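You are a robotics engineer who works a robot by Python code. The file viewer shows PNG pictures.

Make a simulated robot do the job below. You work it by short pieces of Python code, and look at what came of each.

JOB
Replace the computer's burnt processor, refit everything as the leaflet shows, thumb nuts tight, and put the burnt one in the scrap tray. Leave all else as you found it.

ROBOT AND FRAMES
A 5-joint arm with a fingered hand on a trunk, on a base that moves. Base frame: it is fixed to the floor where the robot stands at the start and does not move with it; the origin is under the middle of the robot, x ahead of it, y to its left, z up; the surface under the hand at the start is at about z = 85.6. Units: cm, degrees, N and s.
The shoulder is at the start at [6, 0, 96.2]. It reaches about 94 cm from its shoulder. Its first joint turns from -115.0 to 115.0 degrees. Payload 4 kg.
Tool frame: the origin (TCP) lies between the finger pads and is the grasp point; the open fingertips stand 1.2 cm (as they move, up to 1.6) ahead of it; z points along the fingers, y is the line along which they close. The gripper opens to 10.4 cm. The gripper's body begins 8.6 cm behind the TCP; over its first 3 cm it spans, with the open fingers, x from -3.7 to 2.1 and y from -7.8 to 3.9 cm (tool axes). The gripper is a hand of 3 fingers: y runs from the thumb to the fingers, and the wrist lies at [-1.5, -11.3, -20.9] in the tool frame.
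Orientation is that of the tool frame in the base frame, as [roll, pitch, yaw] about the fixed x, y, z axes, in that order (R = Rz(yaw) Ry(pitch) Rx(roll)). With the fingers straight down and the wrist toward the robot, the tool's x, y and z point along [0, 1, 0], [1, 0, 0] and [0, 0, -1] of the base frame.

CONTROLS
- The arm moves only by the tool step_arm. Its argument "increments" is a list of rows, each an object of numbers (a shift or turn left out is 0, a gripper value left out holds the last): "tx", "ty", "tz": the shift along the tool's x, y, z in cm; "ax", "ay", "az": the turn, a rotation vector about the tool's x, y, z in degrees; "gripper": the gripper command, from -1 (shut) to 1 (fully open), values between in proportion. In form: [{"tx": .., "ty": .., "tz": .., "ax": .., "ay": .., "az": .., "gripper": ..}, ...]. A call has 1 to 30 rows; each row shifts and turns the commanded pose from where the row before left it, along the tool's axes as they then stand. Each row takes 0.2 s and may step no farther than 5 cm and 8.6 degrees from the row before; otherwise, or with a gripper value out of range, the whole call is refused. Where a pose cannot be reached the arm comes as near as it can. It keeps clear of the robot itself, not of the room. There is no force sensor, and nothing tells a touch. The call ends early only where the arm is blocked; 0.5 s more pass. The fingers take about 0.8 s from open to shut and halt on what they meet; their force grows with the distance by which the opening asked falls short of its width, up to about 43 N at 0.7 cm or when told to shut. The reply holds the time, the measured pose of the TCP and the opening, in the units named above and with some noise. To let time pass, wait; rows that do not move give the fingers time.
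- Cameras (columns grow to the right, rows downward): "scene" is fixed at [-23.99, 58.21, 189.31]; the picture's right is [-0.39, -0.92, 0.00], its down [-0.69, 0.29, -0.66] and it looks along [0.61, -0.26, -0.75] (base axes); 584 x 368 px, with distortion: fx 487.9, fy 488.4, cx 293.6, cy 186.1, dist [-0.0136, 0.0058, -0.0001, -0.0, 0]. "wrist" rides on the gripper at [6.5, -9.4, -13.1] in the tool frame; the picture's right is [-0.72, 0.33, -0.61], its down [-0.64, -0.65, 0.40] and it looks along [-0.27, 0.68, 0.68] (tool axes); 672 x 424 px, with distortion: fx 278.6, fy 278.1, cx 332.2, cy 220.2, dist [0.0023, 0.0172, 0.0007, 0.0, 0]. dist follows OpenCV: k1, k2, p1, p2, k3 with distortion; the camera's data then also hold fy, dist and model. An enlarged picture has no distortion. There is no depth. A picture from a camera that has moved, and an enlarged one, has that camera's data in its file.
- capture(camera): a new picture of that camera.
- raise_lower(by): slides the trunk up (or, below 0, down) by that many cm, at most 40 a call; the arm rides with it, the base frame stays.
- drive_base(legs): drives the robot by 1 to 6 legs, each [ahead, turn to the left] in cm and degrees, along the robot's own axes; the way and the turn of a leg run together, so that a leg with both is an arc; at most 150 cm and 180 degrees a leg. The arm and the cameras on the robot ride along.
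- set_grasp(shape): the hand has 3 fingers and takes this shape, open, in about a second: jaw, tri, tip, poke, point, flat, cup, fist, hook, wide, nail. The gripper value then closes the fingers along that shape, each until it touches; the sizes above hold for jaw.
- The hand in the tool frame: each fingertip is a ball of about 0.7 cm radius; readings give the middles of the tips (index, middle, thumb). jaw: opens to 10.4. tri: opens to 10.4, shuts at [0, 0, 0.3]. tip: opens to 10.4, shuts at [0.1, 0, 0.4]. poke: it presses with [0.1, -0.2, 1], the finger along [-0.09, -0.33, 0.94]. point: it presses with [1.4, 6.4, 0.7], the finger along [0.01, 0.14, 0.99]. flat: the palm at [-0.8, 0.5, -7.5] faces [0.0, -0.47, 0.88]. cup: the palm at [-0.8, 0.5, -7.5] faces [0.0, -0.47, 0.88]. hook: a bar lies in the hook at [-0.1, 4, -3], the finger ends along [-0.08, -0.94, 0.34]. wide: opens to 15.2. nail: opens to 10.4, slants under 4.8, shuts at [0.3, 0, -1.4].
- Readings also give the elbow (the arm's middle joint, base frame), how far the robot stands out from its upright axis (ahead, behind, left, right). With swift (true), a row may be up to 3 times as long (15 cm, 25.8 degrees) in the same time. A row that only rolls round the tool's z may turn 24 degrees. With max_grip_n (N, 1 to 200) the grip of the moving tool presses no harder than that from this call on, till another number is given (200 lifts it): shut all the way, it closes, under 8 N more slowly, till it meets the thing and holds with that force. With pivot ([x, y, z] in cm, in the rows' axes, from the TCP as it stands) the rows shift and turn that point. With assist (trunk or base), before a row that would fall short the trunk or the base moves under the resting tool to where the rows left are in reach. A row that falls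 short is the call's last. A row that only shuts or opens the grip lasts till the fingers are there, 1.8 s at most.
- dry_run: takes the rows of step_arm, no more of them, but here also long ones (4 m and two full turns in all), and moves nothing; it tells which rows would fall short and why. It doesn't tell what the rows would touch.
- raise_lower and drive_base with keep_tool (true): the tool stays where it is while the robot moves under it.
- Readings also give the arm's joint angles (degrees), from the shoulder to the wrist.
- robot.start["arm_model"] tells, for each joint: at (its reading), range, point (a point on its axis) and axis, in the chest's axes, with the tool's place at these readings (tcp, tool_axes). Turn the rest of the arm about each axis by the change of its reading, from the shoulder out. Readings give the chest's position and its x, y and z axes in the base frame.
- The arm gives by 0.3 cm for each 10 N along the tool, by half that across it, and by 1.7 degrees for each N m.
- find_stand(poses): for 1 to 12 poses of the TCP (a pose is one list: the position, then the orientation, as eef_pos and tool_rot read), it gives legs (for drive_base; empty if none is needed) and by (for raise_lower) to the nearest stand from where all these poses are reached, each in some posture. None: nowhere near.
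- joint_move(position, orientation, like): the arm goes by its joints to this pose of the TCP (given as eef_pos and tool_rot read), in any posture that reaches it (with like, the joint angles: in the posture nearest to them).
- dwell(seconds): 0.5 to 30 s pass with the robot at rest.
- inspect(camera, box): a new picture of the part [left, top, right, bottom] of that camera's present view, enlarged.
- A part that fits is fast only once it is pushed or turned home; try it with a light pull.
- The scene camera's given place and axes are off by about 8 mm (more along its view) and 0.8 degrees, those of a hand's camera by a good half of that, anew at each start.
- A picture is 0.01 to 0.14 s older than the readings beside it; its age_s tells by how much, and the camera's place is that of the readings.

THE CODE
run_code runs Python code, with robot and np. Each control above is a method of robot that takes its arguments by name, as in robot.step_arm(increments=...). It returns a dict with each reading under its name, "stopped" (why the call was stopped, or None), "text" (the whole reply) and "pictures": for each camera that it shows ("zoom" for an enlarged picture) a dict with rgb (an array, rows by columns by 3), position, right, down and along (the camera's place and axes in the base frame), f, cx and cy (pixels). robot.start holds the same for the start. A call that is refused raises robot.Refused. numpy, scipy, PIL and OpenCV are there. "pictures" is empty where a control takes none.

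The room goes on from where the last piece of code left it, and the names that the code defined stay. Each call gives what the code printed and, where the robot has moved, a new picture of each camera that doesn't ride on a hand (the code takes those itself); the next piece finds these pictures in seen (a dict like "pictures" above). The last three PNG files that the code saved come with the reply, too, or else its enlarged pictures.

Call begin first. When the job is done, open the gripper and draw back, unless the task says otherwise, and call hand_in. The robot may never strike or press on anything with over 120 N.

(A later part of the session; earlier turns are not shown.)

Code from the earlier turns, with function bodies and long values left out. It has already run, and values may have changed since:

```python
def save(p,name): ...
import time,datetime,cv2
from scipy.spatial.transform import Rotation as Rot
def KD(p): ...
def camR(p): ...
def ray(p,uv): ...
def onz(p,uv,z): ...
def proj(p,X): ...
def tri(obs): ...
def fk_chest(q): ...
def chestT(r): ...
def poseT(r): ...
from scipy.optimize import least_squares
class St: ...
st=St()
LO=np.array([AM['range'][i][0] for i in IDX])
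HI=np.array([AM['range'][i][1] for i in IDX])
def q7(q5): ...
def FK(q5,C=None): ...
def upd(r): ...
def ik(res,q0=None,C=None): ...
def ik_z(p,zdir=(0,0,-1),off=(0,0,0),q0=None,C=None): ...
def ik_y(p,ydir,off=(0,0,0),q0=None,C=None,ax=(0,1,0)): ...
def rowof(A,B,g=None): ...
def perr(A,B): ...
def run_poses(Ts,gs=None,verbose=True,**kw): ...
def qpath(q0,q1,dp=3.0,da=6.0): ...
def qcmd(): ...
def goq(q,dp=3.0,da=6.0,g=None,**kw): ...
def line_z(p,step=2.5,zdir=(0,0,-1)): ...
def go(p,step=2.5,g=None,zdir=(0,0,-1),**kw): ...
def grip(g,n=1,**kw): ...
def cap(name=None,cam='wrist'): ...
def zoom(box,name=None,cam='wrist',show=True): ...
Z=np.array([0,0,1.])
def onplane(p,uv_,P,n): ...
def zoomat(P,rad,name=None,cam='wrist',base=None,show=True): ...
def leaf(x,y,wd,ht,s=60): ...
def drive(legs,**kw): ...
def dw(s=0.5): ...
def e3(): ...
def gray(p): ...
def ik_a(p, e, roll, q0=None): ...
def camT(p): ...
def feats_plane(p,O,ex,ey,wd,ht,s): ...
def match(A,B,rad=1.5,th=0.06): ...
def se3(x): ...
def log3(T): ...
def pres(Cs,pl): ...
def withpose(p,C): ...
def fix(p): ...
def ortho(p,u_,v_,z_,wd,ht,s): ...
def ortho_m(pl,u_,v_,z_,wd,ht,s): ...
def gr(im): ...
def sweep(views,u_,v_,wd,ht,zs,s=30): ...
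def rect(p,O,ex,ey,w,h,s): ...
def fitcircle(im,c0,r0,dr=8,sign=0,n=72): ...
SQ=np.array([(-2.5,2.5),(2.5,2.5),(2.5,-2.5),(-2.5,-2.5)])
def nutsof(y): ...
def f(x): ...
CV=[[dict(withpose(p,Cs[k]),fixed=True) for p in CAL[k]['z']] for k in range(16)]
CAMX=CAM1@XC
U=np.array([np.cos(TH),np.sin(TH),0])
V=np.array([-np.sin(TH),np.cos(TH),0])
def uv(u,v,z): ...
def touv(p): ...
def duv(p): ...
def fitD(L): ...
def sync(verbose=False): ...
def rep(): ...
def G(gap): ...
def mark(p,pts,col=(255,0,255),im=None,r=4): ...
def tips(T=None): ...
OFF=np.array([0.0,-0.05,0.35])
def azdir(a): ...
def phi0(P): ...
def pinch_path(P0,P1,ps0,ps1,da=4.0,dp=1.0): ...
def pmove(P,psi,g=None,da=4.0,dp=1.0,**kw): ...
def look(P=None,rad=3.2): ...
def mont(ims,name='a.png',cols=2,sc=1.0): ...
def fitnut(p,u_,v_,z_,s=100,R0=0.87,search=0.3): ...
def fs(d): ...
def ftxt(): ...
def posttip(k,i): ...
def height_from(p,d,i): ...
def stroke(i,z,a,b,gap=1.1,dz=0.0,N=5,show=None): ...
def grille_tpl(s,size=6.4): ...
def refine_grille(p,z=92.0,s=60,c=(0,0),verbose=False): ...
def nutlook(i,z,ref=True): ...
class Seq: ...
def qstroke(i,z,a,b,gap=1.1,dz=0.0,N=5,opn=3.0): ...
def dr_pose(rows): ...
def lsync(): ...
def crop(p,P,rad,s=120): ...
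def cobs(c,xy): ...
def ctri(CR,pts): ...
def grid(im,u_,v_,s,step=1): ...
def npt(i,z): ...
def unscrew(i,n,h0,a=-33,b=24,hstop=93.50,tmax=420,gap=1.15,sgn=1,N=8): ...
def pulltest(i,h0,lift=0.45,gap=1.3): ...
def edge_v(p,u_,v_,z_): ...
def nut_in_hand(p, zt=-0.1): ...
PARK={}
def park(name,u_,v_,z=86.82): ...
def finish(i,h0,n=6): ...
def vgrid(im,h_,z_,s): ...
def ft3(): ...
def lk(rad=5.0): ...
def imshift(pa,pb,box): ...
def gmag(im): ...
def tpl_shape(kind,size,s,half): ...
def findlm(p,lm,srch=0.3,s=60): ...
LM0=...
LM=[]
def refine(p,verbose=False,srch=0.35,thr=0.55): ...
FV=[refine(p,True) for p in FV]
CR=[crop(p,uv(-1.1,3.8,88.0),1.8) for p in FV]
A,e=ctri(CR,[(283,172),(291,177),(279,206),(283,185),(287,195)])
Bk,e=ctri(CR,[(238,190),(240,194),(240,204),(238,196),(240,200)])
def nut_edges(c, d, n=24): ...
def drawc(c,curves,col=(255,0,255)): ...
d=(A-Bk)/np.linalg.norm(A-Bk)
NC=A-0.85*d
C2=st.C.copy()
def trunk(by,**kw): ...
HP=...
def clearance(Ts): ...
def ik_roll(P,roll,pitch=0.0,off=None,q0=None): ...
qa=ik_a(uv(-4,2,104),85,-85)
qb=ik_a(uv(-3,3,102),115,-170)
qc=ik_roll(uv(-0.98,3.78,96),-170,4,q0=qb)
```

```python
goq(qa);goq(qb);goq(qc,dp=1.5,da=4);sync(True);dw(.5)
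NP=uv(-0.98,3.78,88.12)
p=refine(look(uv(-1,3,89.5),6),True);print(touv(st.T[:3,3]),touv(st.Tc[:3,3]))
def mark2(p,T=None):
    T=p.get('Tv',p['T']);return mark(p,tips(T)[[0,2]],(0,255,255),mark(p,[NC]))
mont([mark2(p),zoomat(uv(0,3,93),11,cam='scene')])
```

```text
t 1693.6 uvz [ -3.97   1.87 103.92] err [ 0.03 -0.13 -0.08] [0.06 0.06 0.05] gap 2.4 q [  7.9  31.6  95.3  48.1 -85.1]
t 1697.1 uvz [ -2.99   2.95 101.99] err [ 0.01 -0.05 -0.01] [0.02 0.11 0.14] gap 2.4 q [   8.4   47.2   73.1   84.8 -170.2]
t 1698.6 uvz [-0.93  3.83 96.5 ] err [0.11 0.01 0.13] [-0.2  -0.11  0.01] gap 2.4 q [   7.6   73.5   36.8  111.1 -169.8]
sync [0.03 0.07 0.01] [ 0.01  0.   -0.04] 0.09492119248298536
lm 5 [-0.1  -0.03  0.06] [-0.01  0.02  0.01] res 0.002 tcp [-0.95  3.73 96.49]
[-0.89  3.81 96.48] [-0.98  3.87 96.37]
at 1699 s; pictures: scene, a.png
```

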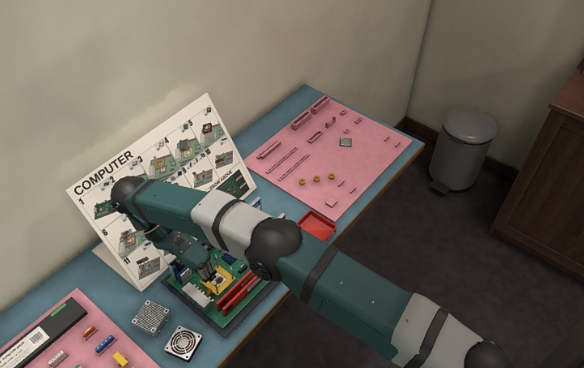

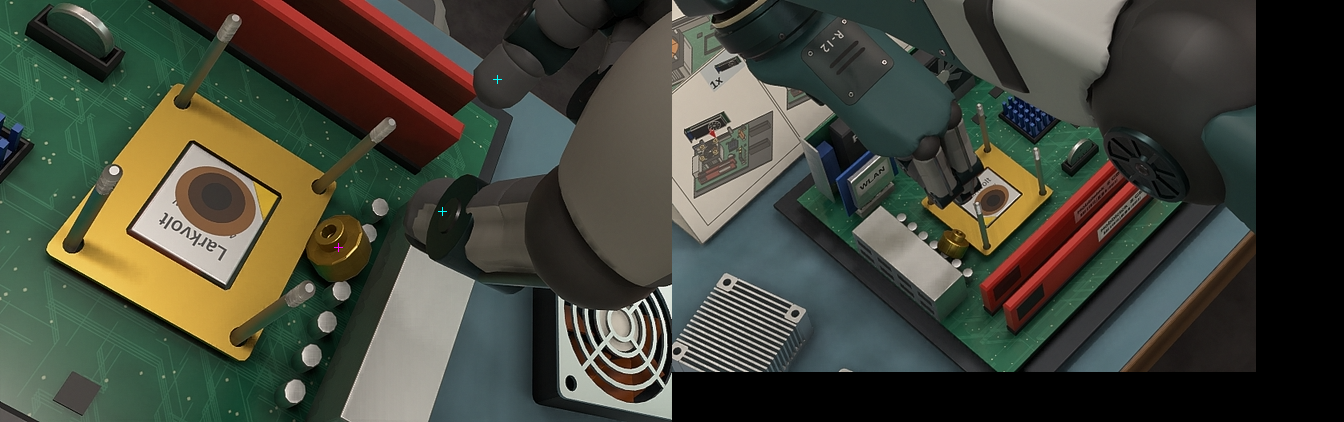

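```python
def rline(P,roll=-170,pitch=4,step=.5,**kw):
    P0=(st.Tc@np.r_[OFF,1])[:3];n=max(1,int(np.ceil(np.linalg.norm(P-P0)/step)));q=qcmd();Ts=[]
    for k in range(1,n+1):
        q=ik_roll(P0+(P-P0)*k/n,roll,pitch,q0=q);Ts.append(FK(q))
    return run_poses(Ts,**kw)
ims=[]
for P in (uv(-0.98,3.95,91),uv(-0.98,3.88,89.3),uv(-0.98,3.82,88.35)):
    rline(P,step=.4);p=refine(look(uv(-1,2.2,89),5),True);ims.append(mark2(p));print(touv(tips(p.get('Tv'))).ravel())
mont(ims+[zoomat(uv(-1,3,90),7,cam='scene')])
```

```text
t 1702.1 uvz [-1.17  3.89 91.41] err [-0.17 -0.1   0.06] [-0.2  -0.13 -0.06] gap 2.4 q [   7.5   78.6   35.1  107.7 -169.7]
lm 2 [-0.16  0.    0.08] [-0.01  0.02  0.  ] res 0.001 tcp [-1.08  3.83 91.51]
[-3.01  3.74 91.26 -0.39  5.3  96.    0.88  3.72 91.08]
t 1703.5 uvz [-1.03  3.72 89.75] err [-0.02 -0.2   0.1 ] [-0.1  -0.13 -0.1 ] gap 2.4 q [   7.8   81.    33.1  107.3 -169.9]
no landmarks
[-2.96  3.62 89.5  -0.35  5.18 94.24  0.94  3.6  89.33]
t 1704.6 uvz [-1.06  3.68 88.66] err [-0.06 -0.18 -0.04] [-0.1  -0.13 -0.04] gap 2.4 q [   7.7   82.5   31.8  107.  -169.9]
no landmarks
[-2.99  3.58 88.41 -0.38  5.14 93.15  0.9   3.56 88.24]
at 1705 s; pictures: scene, a.png
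```

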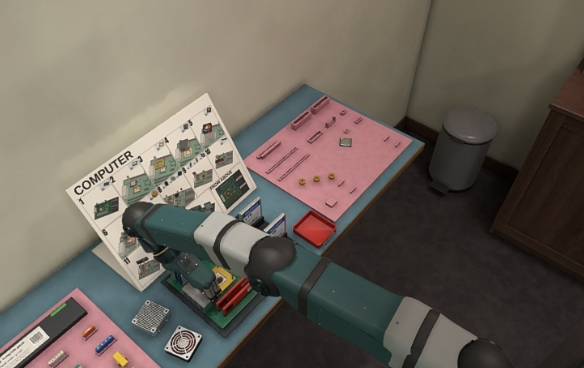

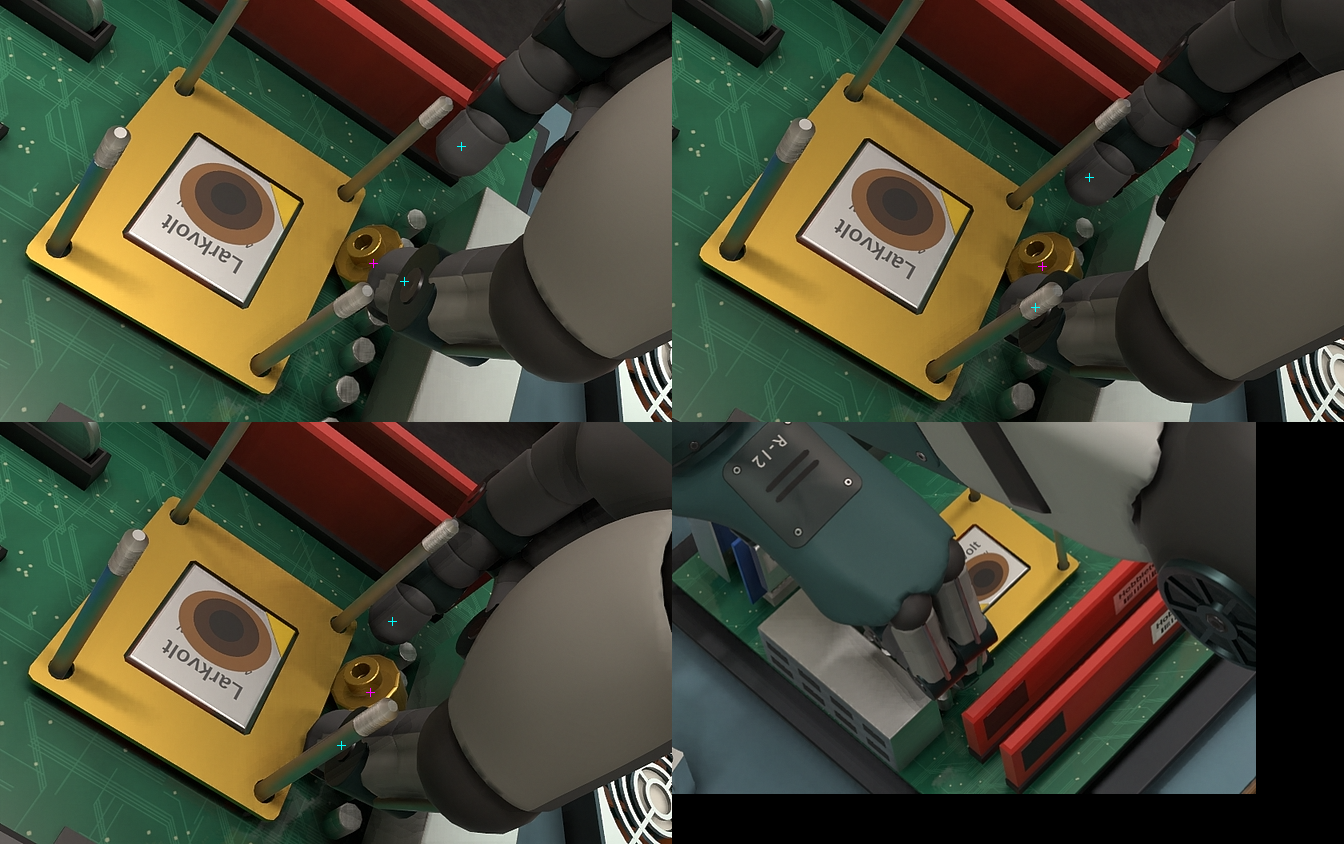

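```python
PT=[]
for i in range(4):
    obs=[]
    for p in FV:
        r_=findlm(p,('c',.115,(*SQ[i],92.86)),0.2)
        if r_ and r_[1]>0.4: obs.append((p,proj(p,r_[0])[0]))
    X,e=tri(obs);print(touv(X),e);PT.append(X)
LM+= [('c',.115,tuple(touv(X))) for X in PT]
_findlm=findlm
def findlm(p,lm,srch=0.3,s=60):
    if lm[0]!='t':return _findlm(p,lm,srch,s)
    T=lm[1];u_,v_,z_=lm[2];half=T.shape[0]/2/s
    im=ortho(p,u_,v_,z_,2*(half+srch),2*(half+srch),s)
    if (im.sum(2)==0).any():return None
    R=cv2.matchTemplate(gmag(im),T,cv2.TM_CCOEFF_NORMED);y,x=np.unravel_index(R.argmax(),R.shape)
    if y in(0,R.shape[0]-1) or x in(0,R.shape[1]-1):return None
    sub=lambda a,i:.5*(a[i-1]-a[i+1])/(a[i-1]-2*a[i]+a[i+1]);o=(im.shape[0]-T.shape[0])/2
    return uv(u_-(y+sub(R[:,x],y)-o)/s,v_-(x+sub(R[y],x)-o)/s,z_),R.max()
LMFIX=list(LM)
def tlm(p,u_,v_,z_,size): return ('t',gmag(ortho(p,u_,v_,z_,size,size,60)),(u_,v_,z_))
LM=LMFIX+[tlm(FV[4],0.6,0,87.65,1.5),tlm(FV[4],-0.7,0.6,87.65,1.3),tlm(FV[4],-0.7,-0.7,87.65,1.3)]
def vis(P=None,rad=5,verbose=True):
    p=refine(look(P,rad),verbose);return p
p=vis(uv(-1,2.2,89));print(touv(tips(p['Tv'])).ravel(),touv((p['Tv']@np.r_[OFF,1])[:3]))
```

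```text
[-2.49  2.49 92.81] [0.02 0.03 0.01 0.02]
[ 2.53  2.49 92.75] [0.01 0.01 0.02 0.01 0.01]
[ 2.53 -2.52 92.75] [0.01 0.01 0.   0.   0.  ]
[-2.46 -2.46 92.83] [0.07 0.17 0.05 0.06]
lm 5 [ 0.    0.02 -0.01] [0.01 0.06 0.04] res 0.005 tcp [-1.12  3.62 88.73]
[-3.05  3.52 88.48 -0.43  5.07 93.23  0.85  3.5  88.3 ] [-1.09  3.58 88.38]
at 1705 s; pictures: 1532_zoom.png
```

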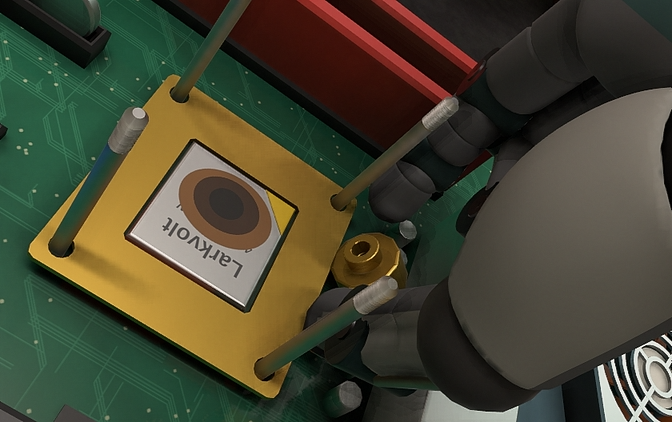

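```python
LMFIX=[l for l in LMFIX if l[1]!=.115]+[('c',.115,(a+0.02,b-0.01,92.77)) for a,b in SQ];LM=LMFIX+LM[-3:]
tgt=uv(-0.98,3.80,88.12)
for k in range(3):
    t_=tips(p['Tv']);cur=(t_[0]+t_[2])/2;e=tgt-cur;print('err',duv(e))
    if np.abs(duv(e)).max()<0.1:break
    rline((st.Tc@np.r_[OFF,1])[:3]+0.8*e,step=.15);p=vis(uv(-1,2.2,89))
a=mark2(p)
grip(G(1.2),n=6,max_grip_n=4);print(ftxt());b=look(uv(-1,2.2,89),5)
mont([a,b])
```

```text
err [ 0.12  0.29 -0.27]
t 1705.7 uvz [-1.09  3.97 88.59] err [-0.18 -0.12  0.11] [-0.   -0.03  0.03] gap 2.4 q [   7.5   82.9   31.2  107.2 -170. ]
lm 4 [-0.01 -0.05  0.05] [0.01 0.02 0.  ] res 0.003 tcp [-1.03  3.86 88.66]
err [ 0.02  0.09 -0.2 ]
t 1706.4 uvz [-0.92  3.99 88.49] err [-0.03 -0.17  0.17] [-0.01 -0.23 -0.23] gap 2.4 q [   7.5   83.5   30.   107.7 -169.9]
lm 4 [-0.05  0.06  0.07] [ 0.01  0.05 -0.01] res 0.003 tcp [-0.92  3.86 88.64]
err [-0.05  0.12 -0.15]
t 1707.1 uvz [-0.92  4.   88.46] err [ 0.02 -0.26  0.26] [-0.13 -0.32 -0.5 ] gap 2.48 q [   7.4   83.6   30.   107.6 -169.7]
lm 4 [-0.04  0.06  0.07] [ 0.01  0.04 -0.01] res 0.003 tcp [-0.91  3.87 88.61]
t 1708.8 uvz [-1.05  4.11 88.51] err [-0.11 -0.15  0.31] [-0.03 -0.03 -0.24] gap 1.22 q [   7.2   83.8   29.8  107.9 -169.8]
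gap 1.22 sp 1.52 [0.22 1.43 0.53][ 0.21 -1.48  0.34]
at 1709 s; pictures: scene, a.png
```

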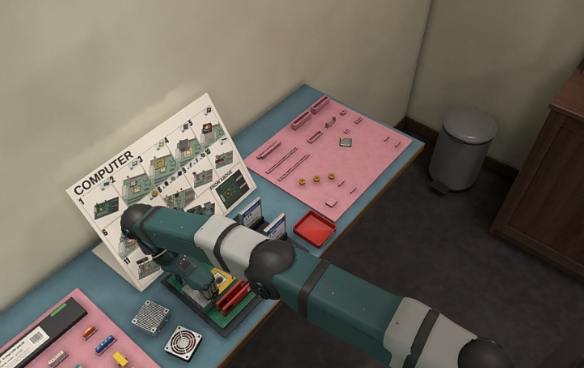

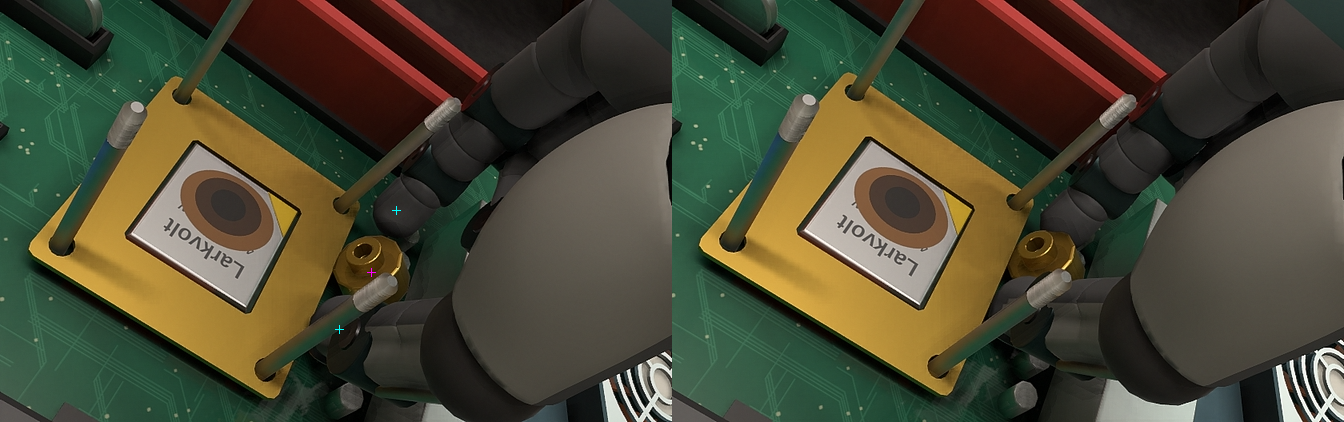

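```python
ims=[]
for P in (uv(-0.98,4.0,88.7),uv(-0.98,4.0,89.6)):
    rline(P,step=.12);print(ftxt());ims.append(look(None,3.2))
mont(ims)
```

```text
t 1711.0 uvz [-1.17  3.96 88.9 ] err [-0.17 -0.08 -0.15] [ 0.01 -0.03 -0.25] gap 1.22 q [   7.5   81.7   32.9  106.7 -170.1]
gap 1.22 sp 1.37 [0.06 1.29 0.33][ 0.12 -1.48  0.29]
t 1713.1 uvz [-1.16  4.04 89.92] err [-0.15  0.   -0.03] [-0.01 -0.03  0.02] gap 1.23 q [   7.5   80.2   34.4  106.8 -170. ]
gap 1.23 sp 1.42 [0.   1.33 0.45][ 0.12 -1.48  0.29]
at 1713 s; pictures: scene, a.png
```

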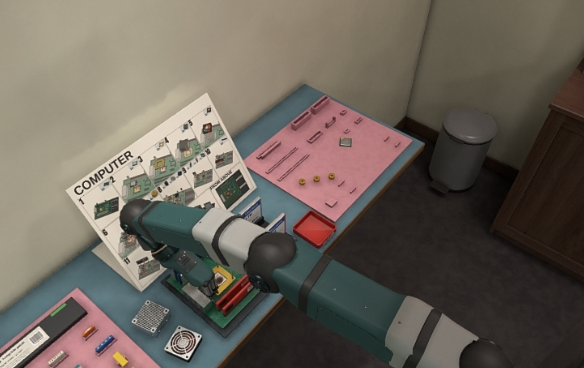

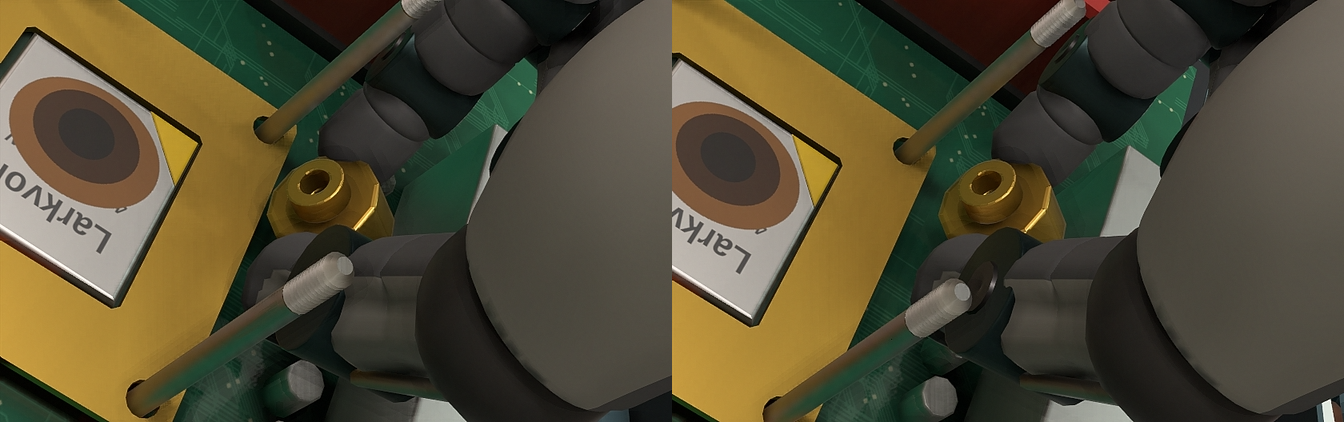

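```python
rline(uv(-0.98,4.0,96),step=.5,verbose=False);a=look(None,2.2)
goq(qb,dp=1.5,da=4,verbose=False);goq(qa,da=5,verbose=False)
q,_=ik_z(uv(-4,2,104),q0=np.array([13,19,120,3,0.]));goq(q,da=5);print(ftxt())
trunk(-10);go(uv(-3,-3,104),verbose=False);trunk(-13) if False else None
b=look(None,2.2)
def toolpic(p):
    q=withpose(p,CAMX);return q
def tcrop(p,P=(0,0,0.3),rad=1.8,s=130):
    q=toolpic(p);d=np.array(P)-q['position'];d/=np.linalg.norm(d);ey=np.array([0,1.,0])-d*d[1];ey/=np.linalg.norm(ey);ex=np.cross(d,ey)
    im=rect(q,np.array(P,float),ex,ey,2*rad,2*rad,s);return im,(np.array(P,float),ex,ey,im.shape[0],s,q)
ca,cb=tcrop(a),tcrop(b)
d0=np.array([0.81,0.03,-0.58]);d0/=np.linalg.norm(d0)
mont([ca[0],cb[0],drawc(cb,nut_edges(np.array([0.05,-0.05,0.55]),d0)[:5])],cols=3)
```

```text
t 1726.2 uvz [ -4.21   1.96 103.97] err [-0.21 -0.04 -0.03] [-0.09 -0.2   0.08] gap 1.19 q [ 13.3  19.4 120.9   2.6  -0.2]
gap 1.19 sp 1.46 [0.06 1.34 0.34][ 0.09 -1.52  0.29]
None [-15.51, 19.95, 109.11]
at 1730 s; pictures: scene, a.png
```

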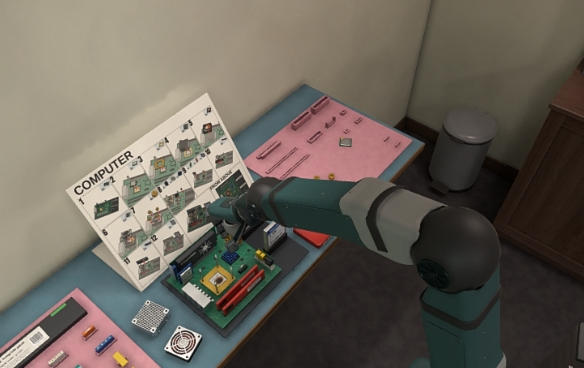

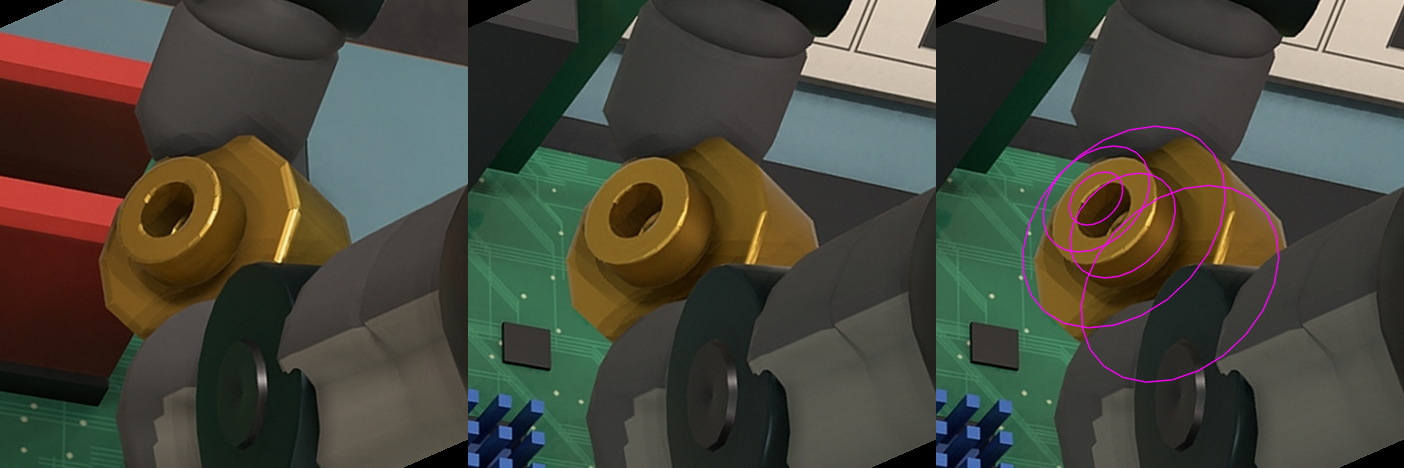

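```python
go(uv(-3,-3,116),step=3,verbose=False);trunk(-13)
go(uv(-2,-36,102),step=3,verbose=False);dw(.5)
MV=[]
for pos,e,roll in ((uv(0,-47,97),53,0),(uv(3,-45,97),70,-15),(uv(-3,-46,96),45,15)):
    goq(ik_a(pos,e,roll),verbose=False);dw(.5);MV.append(look(uv(2,-40,86.5),7))
for n in ('n3','n2','n1'):
    obs=[]
    for p in MV:
        d=fitnut(p,*PARK[n],86.8,R0=.9)
        if d['score']>3.5:obs.append((p,proj(p,uv(d['u'],d['v'],86.8))[0]))
    if len(obs)>1:X,e=tri(obs);print(n,touv(X),e)
mont(MV,cols=3,sc=.7)
ND=np.array([0.82,-0.02,-0.57]);ND/=np.linalg.norm(ND);NCt=np.array([-0.02,-0.1,0.55])
def ik_axis(P,dz,c,d,q0):
    # point c at P, closing line level, tool axis d has height dz
    return ik(lambda T:np.r_[T[:3,3]+T[:3,:3]@c-P,30*T[2,1],30*(T[2,:3]@d-dz)],q0)
q,e=ik_axis(uv(-1,-35.5,86.4),0.03,NCt,ND,np.array([45,35,85,10,-45.]));T=FK(q);print(q,e,duv(T[:3,:3]@ND),touv(HP@T[:3,:3].T+T[:3,3]))
```

```text
None [-15.66, 19.94, 96.32]
n3 [  4.84 -37.69  87.33] [0.07 0.02 0.06]
n2 [  2.45 -41.12  87.33] [0.07 0.02 0.07]
n1 [ -0.14 -44.6   87.33] [0.08 0.02 0.07]
[ 45.5   28.24 100.43   3.32 -47.28] 2.913225216616411e-13 [-0.12  0.99  0.03] [[-11.51 -23.55  94.28]
 [-13.65 -23.22  91.43]
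 [ -9.24 -26.16  93.61]
 [ -9.57 -22.83  91.43]
 [  1.62 -35.53  85.93]
 [ -3.36 -36.01  85.93]
 [  3.65 -34.75  89.01]
 [ -0.87 -35.76  89.62]
 [ -7.38 -30.87  94.39]
 [-13.16 -26.16 105.18]]
at 1743 s; pictures: scene, a.png
```

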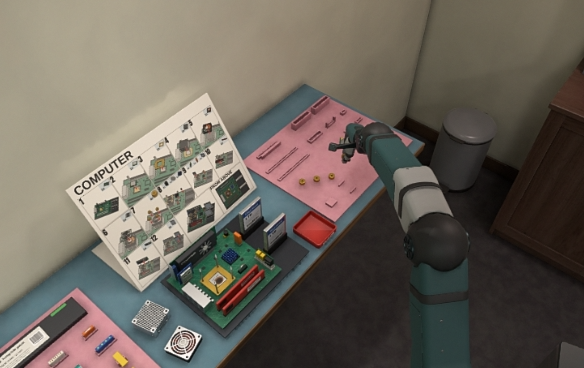

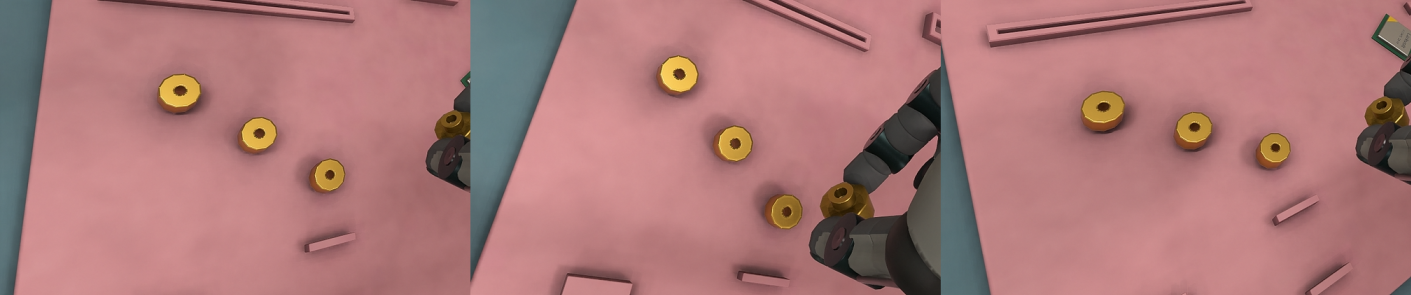

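```python
ZM=85.45
def aline(P,dz,c,d,step=.5,**kw):
    P0=(st.Tc@np.r_[c,1])[:3];d0=st.Tc[2,:3]@d;n=max(1,int(np.ceil(np.linalg.norm(P-P0)/step)),int(np.ceil(abs(np.arcsin(dz)-np.arcsin(np.clip(d0,-1,1)))/0.06)));q=qcmd();Ts=[]
    for k in range(1,n+1):
        q,e=ik_axis(P0+(P-P0)*k/n,np.sin(np.arcsin(d0)+(np.arcsin(dz)-np.arcsin(d0))*k/n),c,d,q);assert e<.02;Ts.append(FK(q))
    return run_poses(Ts,**kw)
go(uv(-1,-36.5,95),verbose=False);sync()
aline(uv(-1,-36,92),0.03,NCt,ND,1.0);aline(uv(-1,-36,87.2),0.03,NCt,ND,.6);a=look(None,3.2)
aline(uv(-1,-36,86.5),0.03,NCt,ND,.15);aline(uv(-1,-36,86.3),0.03,NCt,ND,.1);b=look(None,3.2)
grip(G(2.2),n=3,verbose=False);grip(G(3.2),n=3,verbose=False);c=look(None,3.2)
aline(uv(-1,-35,91),0.03,NCt,ND,.8);e_=look(uv(-1,-36,86.3),3.2)
mont([a,b,c,e_],sc=.8);N0V=[c,e_]
```

```text
t 1746.6 uvz [ -0.88 -35.59  92.42] err [ 0.05  0.08 -0.03] [0.07 0.17 0.06] gap 1.2 q [ 45.9  24.   96.7  11.5 -47.4]
t 1748.4 uvz [ -0.94 -35.78  87.61] err [-0.01 -0.1  -0.04] [ 0.07  0.17 -0.04] gap 1.2 q [ 46.   27.9  99.2   5.1 -47.4]
t 1749.8 uvz [ -0.93 -35.75  86.93] err [-0.   -0.07 -0.02] [ 0.07  0.17 -0.04] gap 1.2 q [ 45.9  28.5  99.4   4.3 -47.3]
t 1750.4 uvz [ -0.89 -35.7   86.86] err [ 0.04 -0.03  0.11] [ 0.07  0.17 -0.04] gap 1.22 q [ 45.9  28.6  99.5   4.1 -47.3]
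t 1755.2 uvz [ -0.88 -34.79  91.38] err [ 0.06 -0.11 -0.07] [-0.2  -0.19 -0.09] gap 3.18 q [ 45.2  24.   98.8   9.  -47.3]
at 1755 s; pictures: scene, a.png
```

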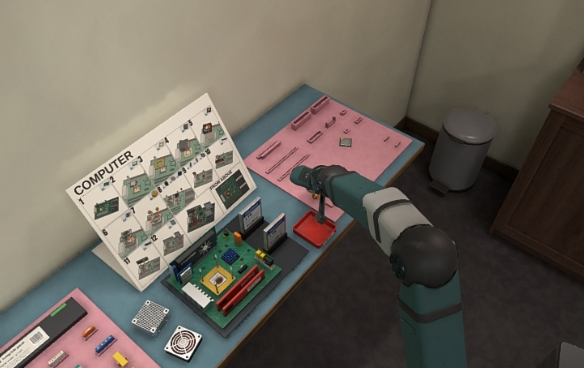

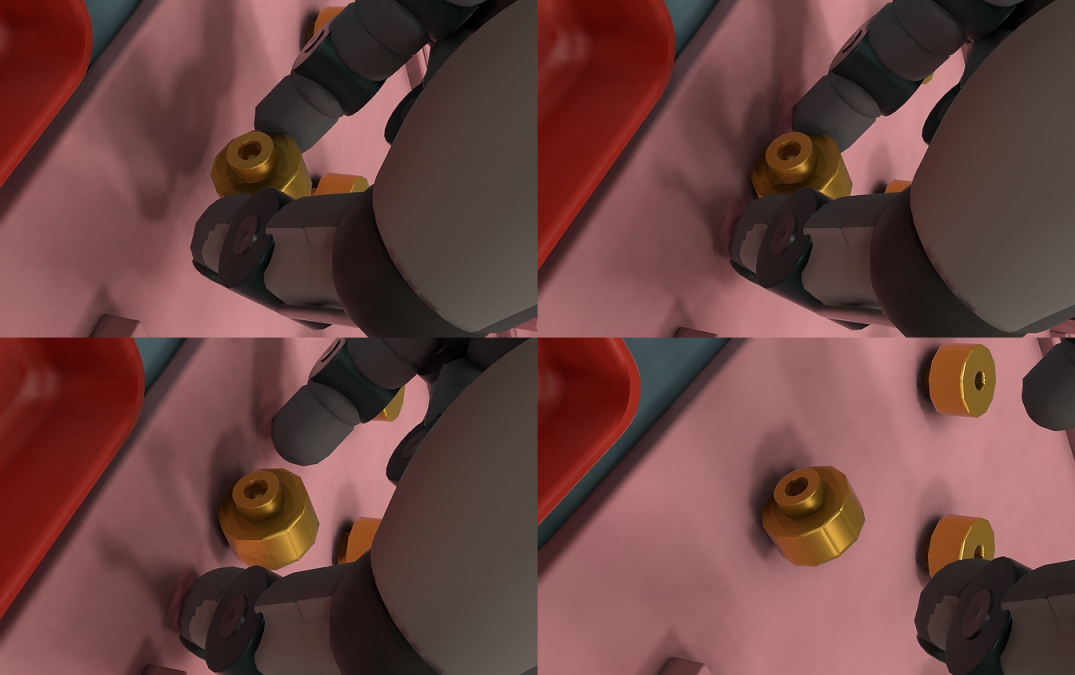

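```python
aline(uv(-1,-35,97),0.03,NCt,ND,1.5,verbose=False)
q,_=ik_z(uv(-1,-33,103),q0=np.array([45,20,80,40,0.]));goq(q,verbose=False)
go(uv(0,0,103),step=4,verbose=False);upd(robot.set_grasp(shape='jaw'));grip(G(6.6),n=3,verbose=False);sync()
def vtcp(P=None,rad=6.0,verbose=False):
    p=refine(look(uv(0,1.2,88.5) if P is None else P,rad),verbose);assert 'Tv' in p;return p
def servo(tgt,tol=0.07,n=4,step=.2,gain=0.8,zdir=(0,0,-1),axes=(1,1,1)):
    for k in range(n+1):
        p=vtcp();e=(tgt-p['Tv'][:3,3]);e=duv(e)*axes
        if np.abs(e).max()<tol or k==n:break
        go(st.Tc[:3,3]+gain*(U*e[0]+V*e[1]+Z*e[2]),step=step,verbose=False,zdir=zdir)
    print('tcp',touv(p['Tv'][:3,3]),'cmd',touv(st.Tc[:3,3]),'nlm',p['nlm'],'tries',k);return p
go(uv(0.1,0,94.5),step=2,verbose=False);go(uv(0.1,0,92),step=.7,verbose=False)
p1=servo(uv(0.12,0,92),tol=.1);print(ft3())
go(st.Tc[:3,3]-Z*2,step=.4);p2=vtcp(verbose=True)
go(st.Tc[:3,3]-Z*1.5,step=.3);p3=vtcp(verbose=True);print(ft3())
mont([p1,p2,p3,zoomat(uv(-1,0,89.5),7,cam='scene')])
```

```text
tcp [ 0.12 -0.02 92.02] cmd [ 0.18  0.08 91.89] nlm 11 tries 1
gap 6.53 [ 0.59  3.98  0.32 -1.07  3.97  0.38  0.04 -4.12  0.27]
t 1768.2 uvz [ 0.22  0.07 89.92] err [ 0.04 -0.01  0.03] [-0.   -0.1  -0.03] gap 6.53 q [ 15.3  16.4 108.   18.5   0.2]
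lm 11 [0.01 0.01 0.06] [ 0.   -0.03  0.06] res 0.002 tcp [ 0.18  0.13 89.88]
t 1769.7 uvz [ 0.14  0.17 88.51] err [-0.04  0.09  0.12] [-0.    0.   -0.02] gap 6.49 q [ 15.2  17.5 108.9  16.7   0.2]
lm 10 [-0.05 -0.01 -0.05] [-0.    0.01  0.  ] res 0.002 tcp [ 0.13  0.17 88.56]
gap 6.49 [ 0.59  3.98  0.32 -1.07  3.97  0.38  0.04 -4.    0.31]
at 1770 s; pictures: scene, a.png
```

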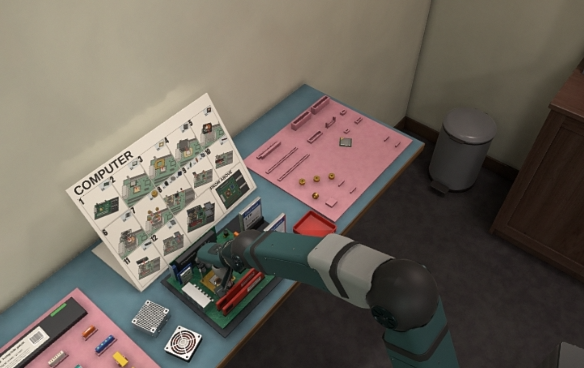

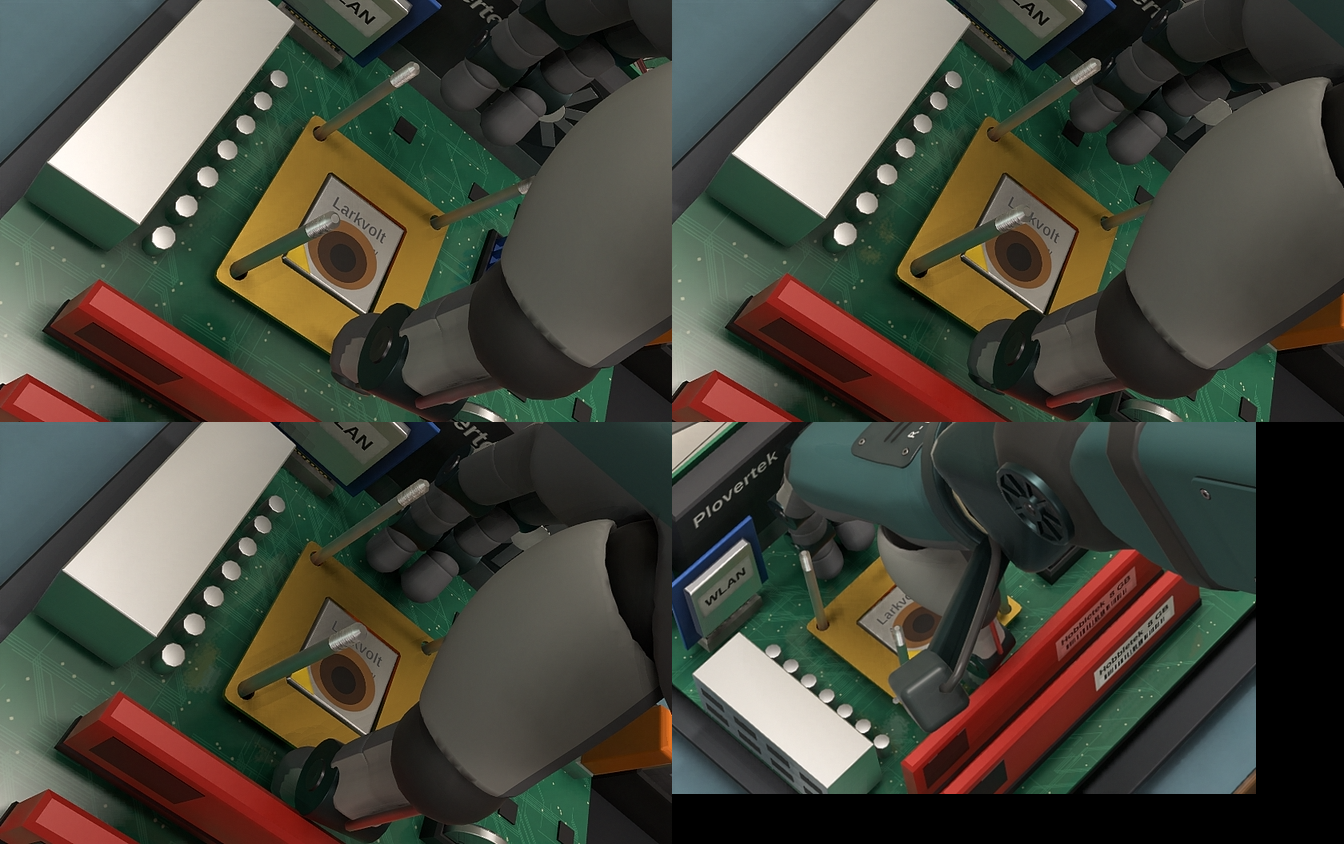

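```python
go(uv(0.18,-0.03,87.95),step=.15);p1=vtcp(verbose=True);print(ft3())
grip(G(5.4),n=7,max_grip_n=4);p2=vtcp(verbose=True);print(ft3());FRG=p2
go(uv(0.1,-0.03,88.6),step=.1);p3=vtcp(verbose=True);print(ft3())
mont([p1,p2,p3])
```

```text
t 1770.8 uvz [ 0.13  0.23 88.09] err [-0.05  0.26  0.14] [-0.1  -0.1   0.07] gap 6.68 q [ 15.4  17.9 109.1  15.9   0.1]
lm 12 [ 0.12  0.   -0.08] [0.04 0.02 0.02] res 0.002 tcp [ 0.2   0.03 88.1 ]
gap 6.68 [ 0.59  3.98  0.32 -1.07  3.97  0.38 -0.03 -4.09  0.39]
t 1772.4 uvz [ 0.02  0.06 88.11] err [-0.16  0.09  0.16] [-0.1  -0.2   0.07] gap 5.72 q [ 15.4  17.8 109.3  15.7   0.1]
lm 11 [-0.03  0.02  0.07] [-0.01  0.    0.  ] res 0.001 tcp [ 0.11  0.01 88.14]
gap 5.72 [ 0.67  3.35  0.51 -1.1   3.48  0.4   0.03 -3.72  0.25]
t 1774.3 uvz [ 0.06  0.15 88.67] err [-0.04  0.18  0.07] [-0.   -0.1   0.09] gap 4.94 q [ 15.3  17.3 109.   16.6   0.1]
lm 10 [-0.03  0.03  0.04] [0. 0. 0.] res 0.001 tcp [ 0.08  0.1  88.61]
gap 4.94 [ 0.62  3.22  0.43 -1.12  3.35  0.4   0.02 -3.28  0.33]
at 1774 s; pictures: scene, a.png
```

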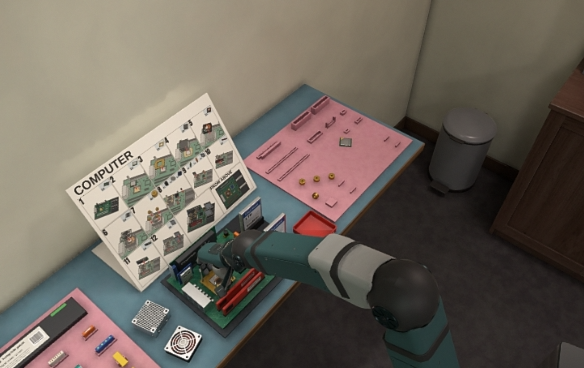

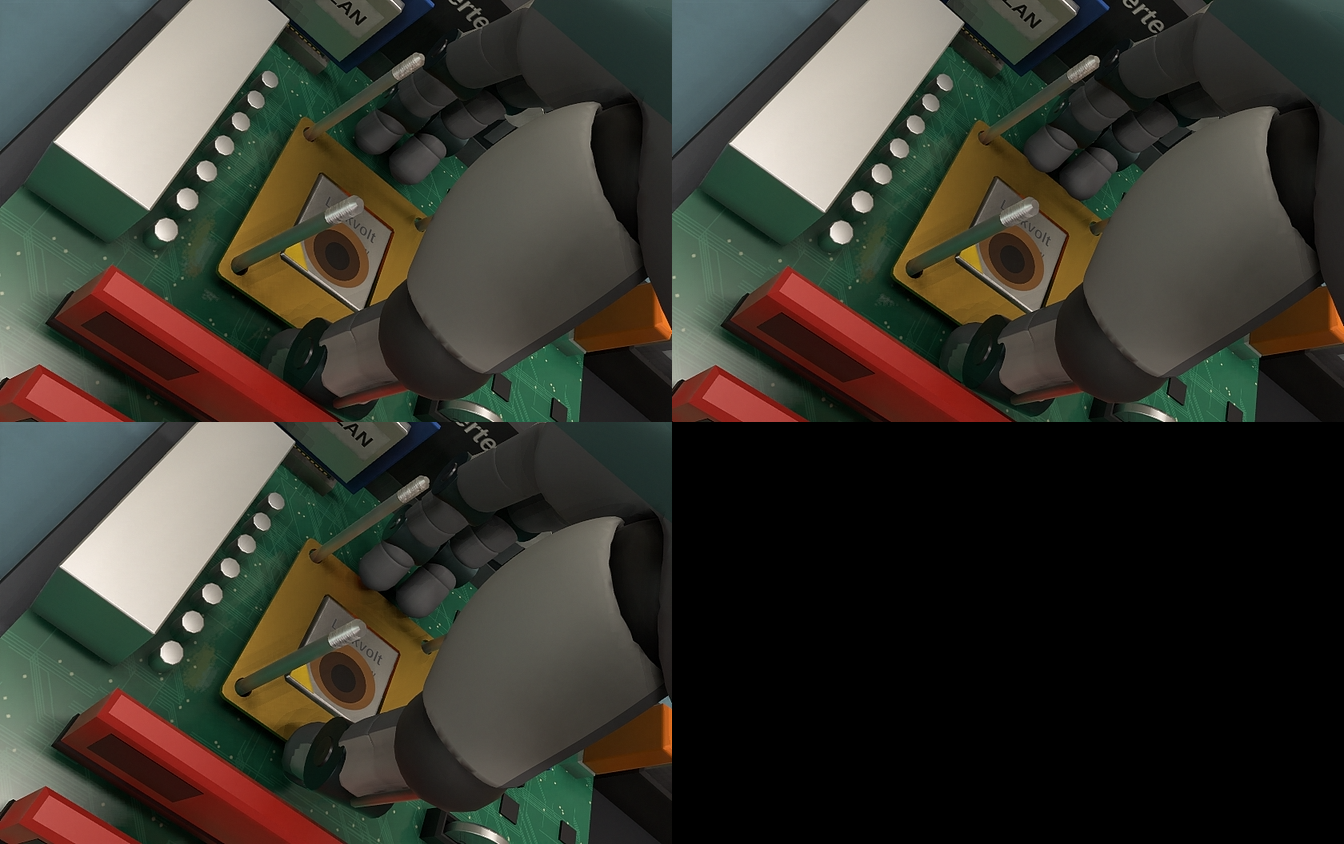

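```python
def zd(p): return U*np.sin(np.radians(p))-Z*np.cos(np.radians(p))
ZD=zd(1.5)
grip(G(6.45),n=4,verbose=False)
go(uv(0.15,-0.03,88.5),step=.15,zdir=ZD,verbose=False);p0=servo(uv(0.12,0,88.5),zdir=ZD)
go(st.Tc[:3,3]-Z*0.75,step=.15,zdir=ZD);p1=vtcp(verbose=True);print(ft3(),touv(tips(p1['Tv'])).ravel())
grip(G(5.4),n=8,max_grip_n=6);p2=vtcp(verbose=True);print(ft3(),touv(tips(p2['Tv'])).ravel())
a=look(uv(3,0,87.6),2.2);b=look(uv(-3,0.5,87.6),2.2)
mont([p1,p2,a,b])
```

```text
tcp [ 0.16  0.   88.52] cmd [ 0.15 -0.03 88.5 ] nlm 10 tries 0
t 1777.9 uvz [ 0.2   0.   88.32] err [0.05 0.03 0.57] [-0.01  0.2   0.02] gap 6.52 q [ 15.4  17.4 110.2  14.1   0. ]
lm 11 [ 0.   -0.02  0.07] [-0.   -0.01  0.01] res 0.002 tcp [ 0.17 -0.05 88.21]
gap 6.52 [ 0.56  3.85  0.47 -1.11  3.9   0.36 -0.16 -3.96  0.35] [ 4.04  0.49 87.82  4.07 -1.18 87.94 -3.78 -0.19 87.77]
t 1780.1 uvz [ 0.08 -0.09 88.2 ] err [-0.07 -0.06  0.45] [0.09 0.3  0.02] gap 5.44 q [ 15.4  17.4 110.3  14.1   0. ]
lm 11 [-0.04  0.03  0.03] [-0.01  0.    0.01] res 0.001 tcp [ 0.02  0.01 88.18]
gap 5.44 [ 0.58  3.38  0.39 -1.13  3.34  0.38 -0.05 -3.59  0.31] [ 3.41  0.58 87.87  3.37 -1.13 87.88 -3.56 -0.03 87.79]
at 1780 s; pictures: scene, a.png
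```

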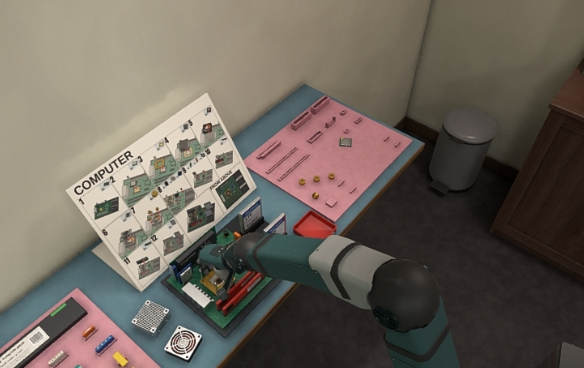

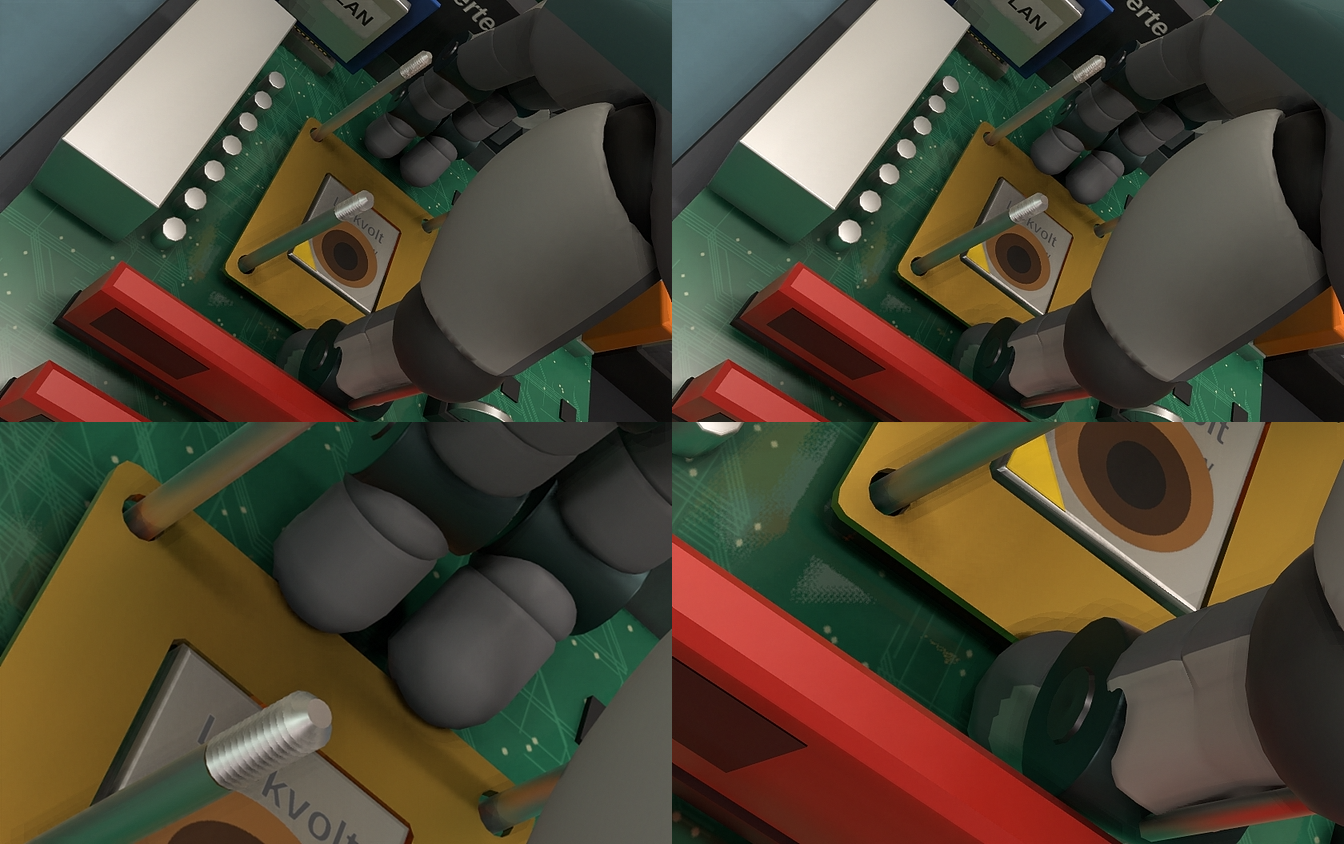

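```python
def frame_pose(p,z=87.6,show=False):
    # apparent place of the frame's left and near edges on the plane z
    im=ortho(p,0,0.5,z,8,8,80).astype(np.float32);gold=im[...,0]-im[...,2]
    def edge(pr,c,sg):
        d=np.gradient(cv2.GaussianBlur(pr[None].astype(np.float32),(0,0),1.2)[0])*sg;i=c-45+d[c-45:c+45].argmax();return i+.5*(d[i-1]-d[i+1])/(d[i-1]-2*d[i]+d[i+1])
    row=lambda u_:int(320-u_*80);col=lambda v_:int(320-(v_-0.5)*80)
    l1=edge(gold[row(2.2):row(1.4)].mean(0),col(3),1);l2=edge(gold[row(-1.4):row(-2.2)].mean(0),col(3),1)
    n1=edge(gold[:,col(2.2):col(1.3)].mean(1),row(-3),-1)
    return np.array([0.5-(l1-320)/80,0.5-(l2-320)/80,-(n1-320)/80])
ZD=zd(-0.7)
grip(G(6.45),n=4,verbose=False)
go(uv(0.12,0,88.5),step=.15,zdir=ZD,verbose=False);p0=servo(uv(0.1,0,88.5),zdir=ZD);print(frame_pose(p0))
go(st.Tc[:3,3]-Z*0.75,step=.15,zdir=ZD);p1=vtcp();print(ft3(),touv(tips(p1['Tv']))[:,2])
grip(G(5.0),n=8,max_grip_n=10);p2=vtcp();print(ft3(),touv(tips(p2['Tv'])).ravel(),frame_pose(p2));ims=[p2]
for k in range(4):
    go(st.Tc[:3,3]+Z*(0.3 if k==0 else 0.15),step=.1,zdir=ZD,verbose=False);p=vtcp();print(touv(p['Tv'][:3,3]),ft3(),frame_pose(p));ims.append(p)
mont([ims[0],ims[2],ims[3],ims[4]])
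```

```text
tcp [ 0.22 -0.01 88.54] cmd [-0.3   0.16 88.44] nlm 10 tries 4
[ 3.07  3.06 -2.91]
t 1787.4 uvz [ 0.3   0.01 88.42] err [ 0.6  -0.15  0.73] [ 0.11  0.8  -0.27] gap 6.75 q [ 15.5  18.2 107.6  18.6   0.1]
gap 6.75 [ 0.6   3.84  0.45 -1.16  3.89  0.35 -0.1  -3.59  0.08] [87.84 87.94 88.4 ]
t 1789.6 uvz [-0.07 -0.01 88.16] err [ 0.23 -0.16  0.47] [ 0.1  -0.6  -0.17] gap 5.65 q [ 15.4  17.4 109.7  16.    0.1]
gap 5.65 [ 0.61  3.63  0.38 -1.1   3.66  0.47 -0.01 -3.45  0.25] [ 3.45  0.56 87.75  3.47 -1.15 87.66 -3.63 -0.02 87.9 ] [ 3.07  3.06 -3.06]
[-0.19  0.01 88.19] gap 5.65 [ 0.61  3.63  0.38 -1.1   3.66  0.47 -0.01 -3.45  0.25] [ 3.08  3.06 -3.05]
[-0.16  0.02 88.26] gap 5.62 [ 0.61  3.63  0.38 -1.12  3.52  0.39 -0.02 -3.36  0.19] [ 3.07  3.06 -3.06]
[-0.19  0.1  88.36] gap 5.55 [ 0.61  3.54  0.39 -1.12  3.52  0.39 -0.02 -3.36  0.19] [ 3.07  3.06 -3.06]
[-0.17  0.04 88.46] gap 5.21 [ 0.59  3.3   0.4  -1.05  3.46  0.38  0.01 -3.26  0.25] [ 3.07  3.06 -3.05]
at 1793 s; pictures: scene, a.png
```

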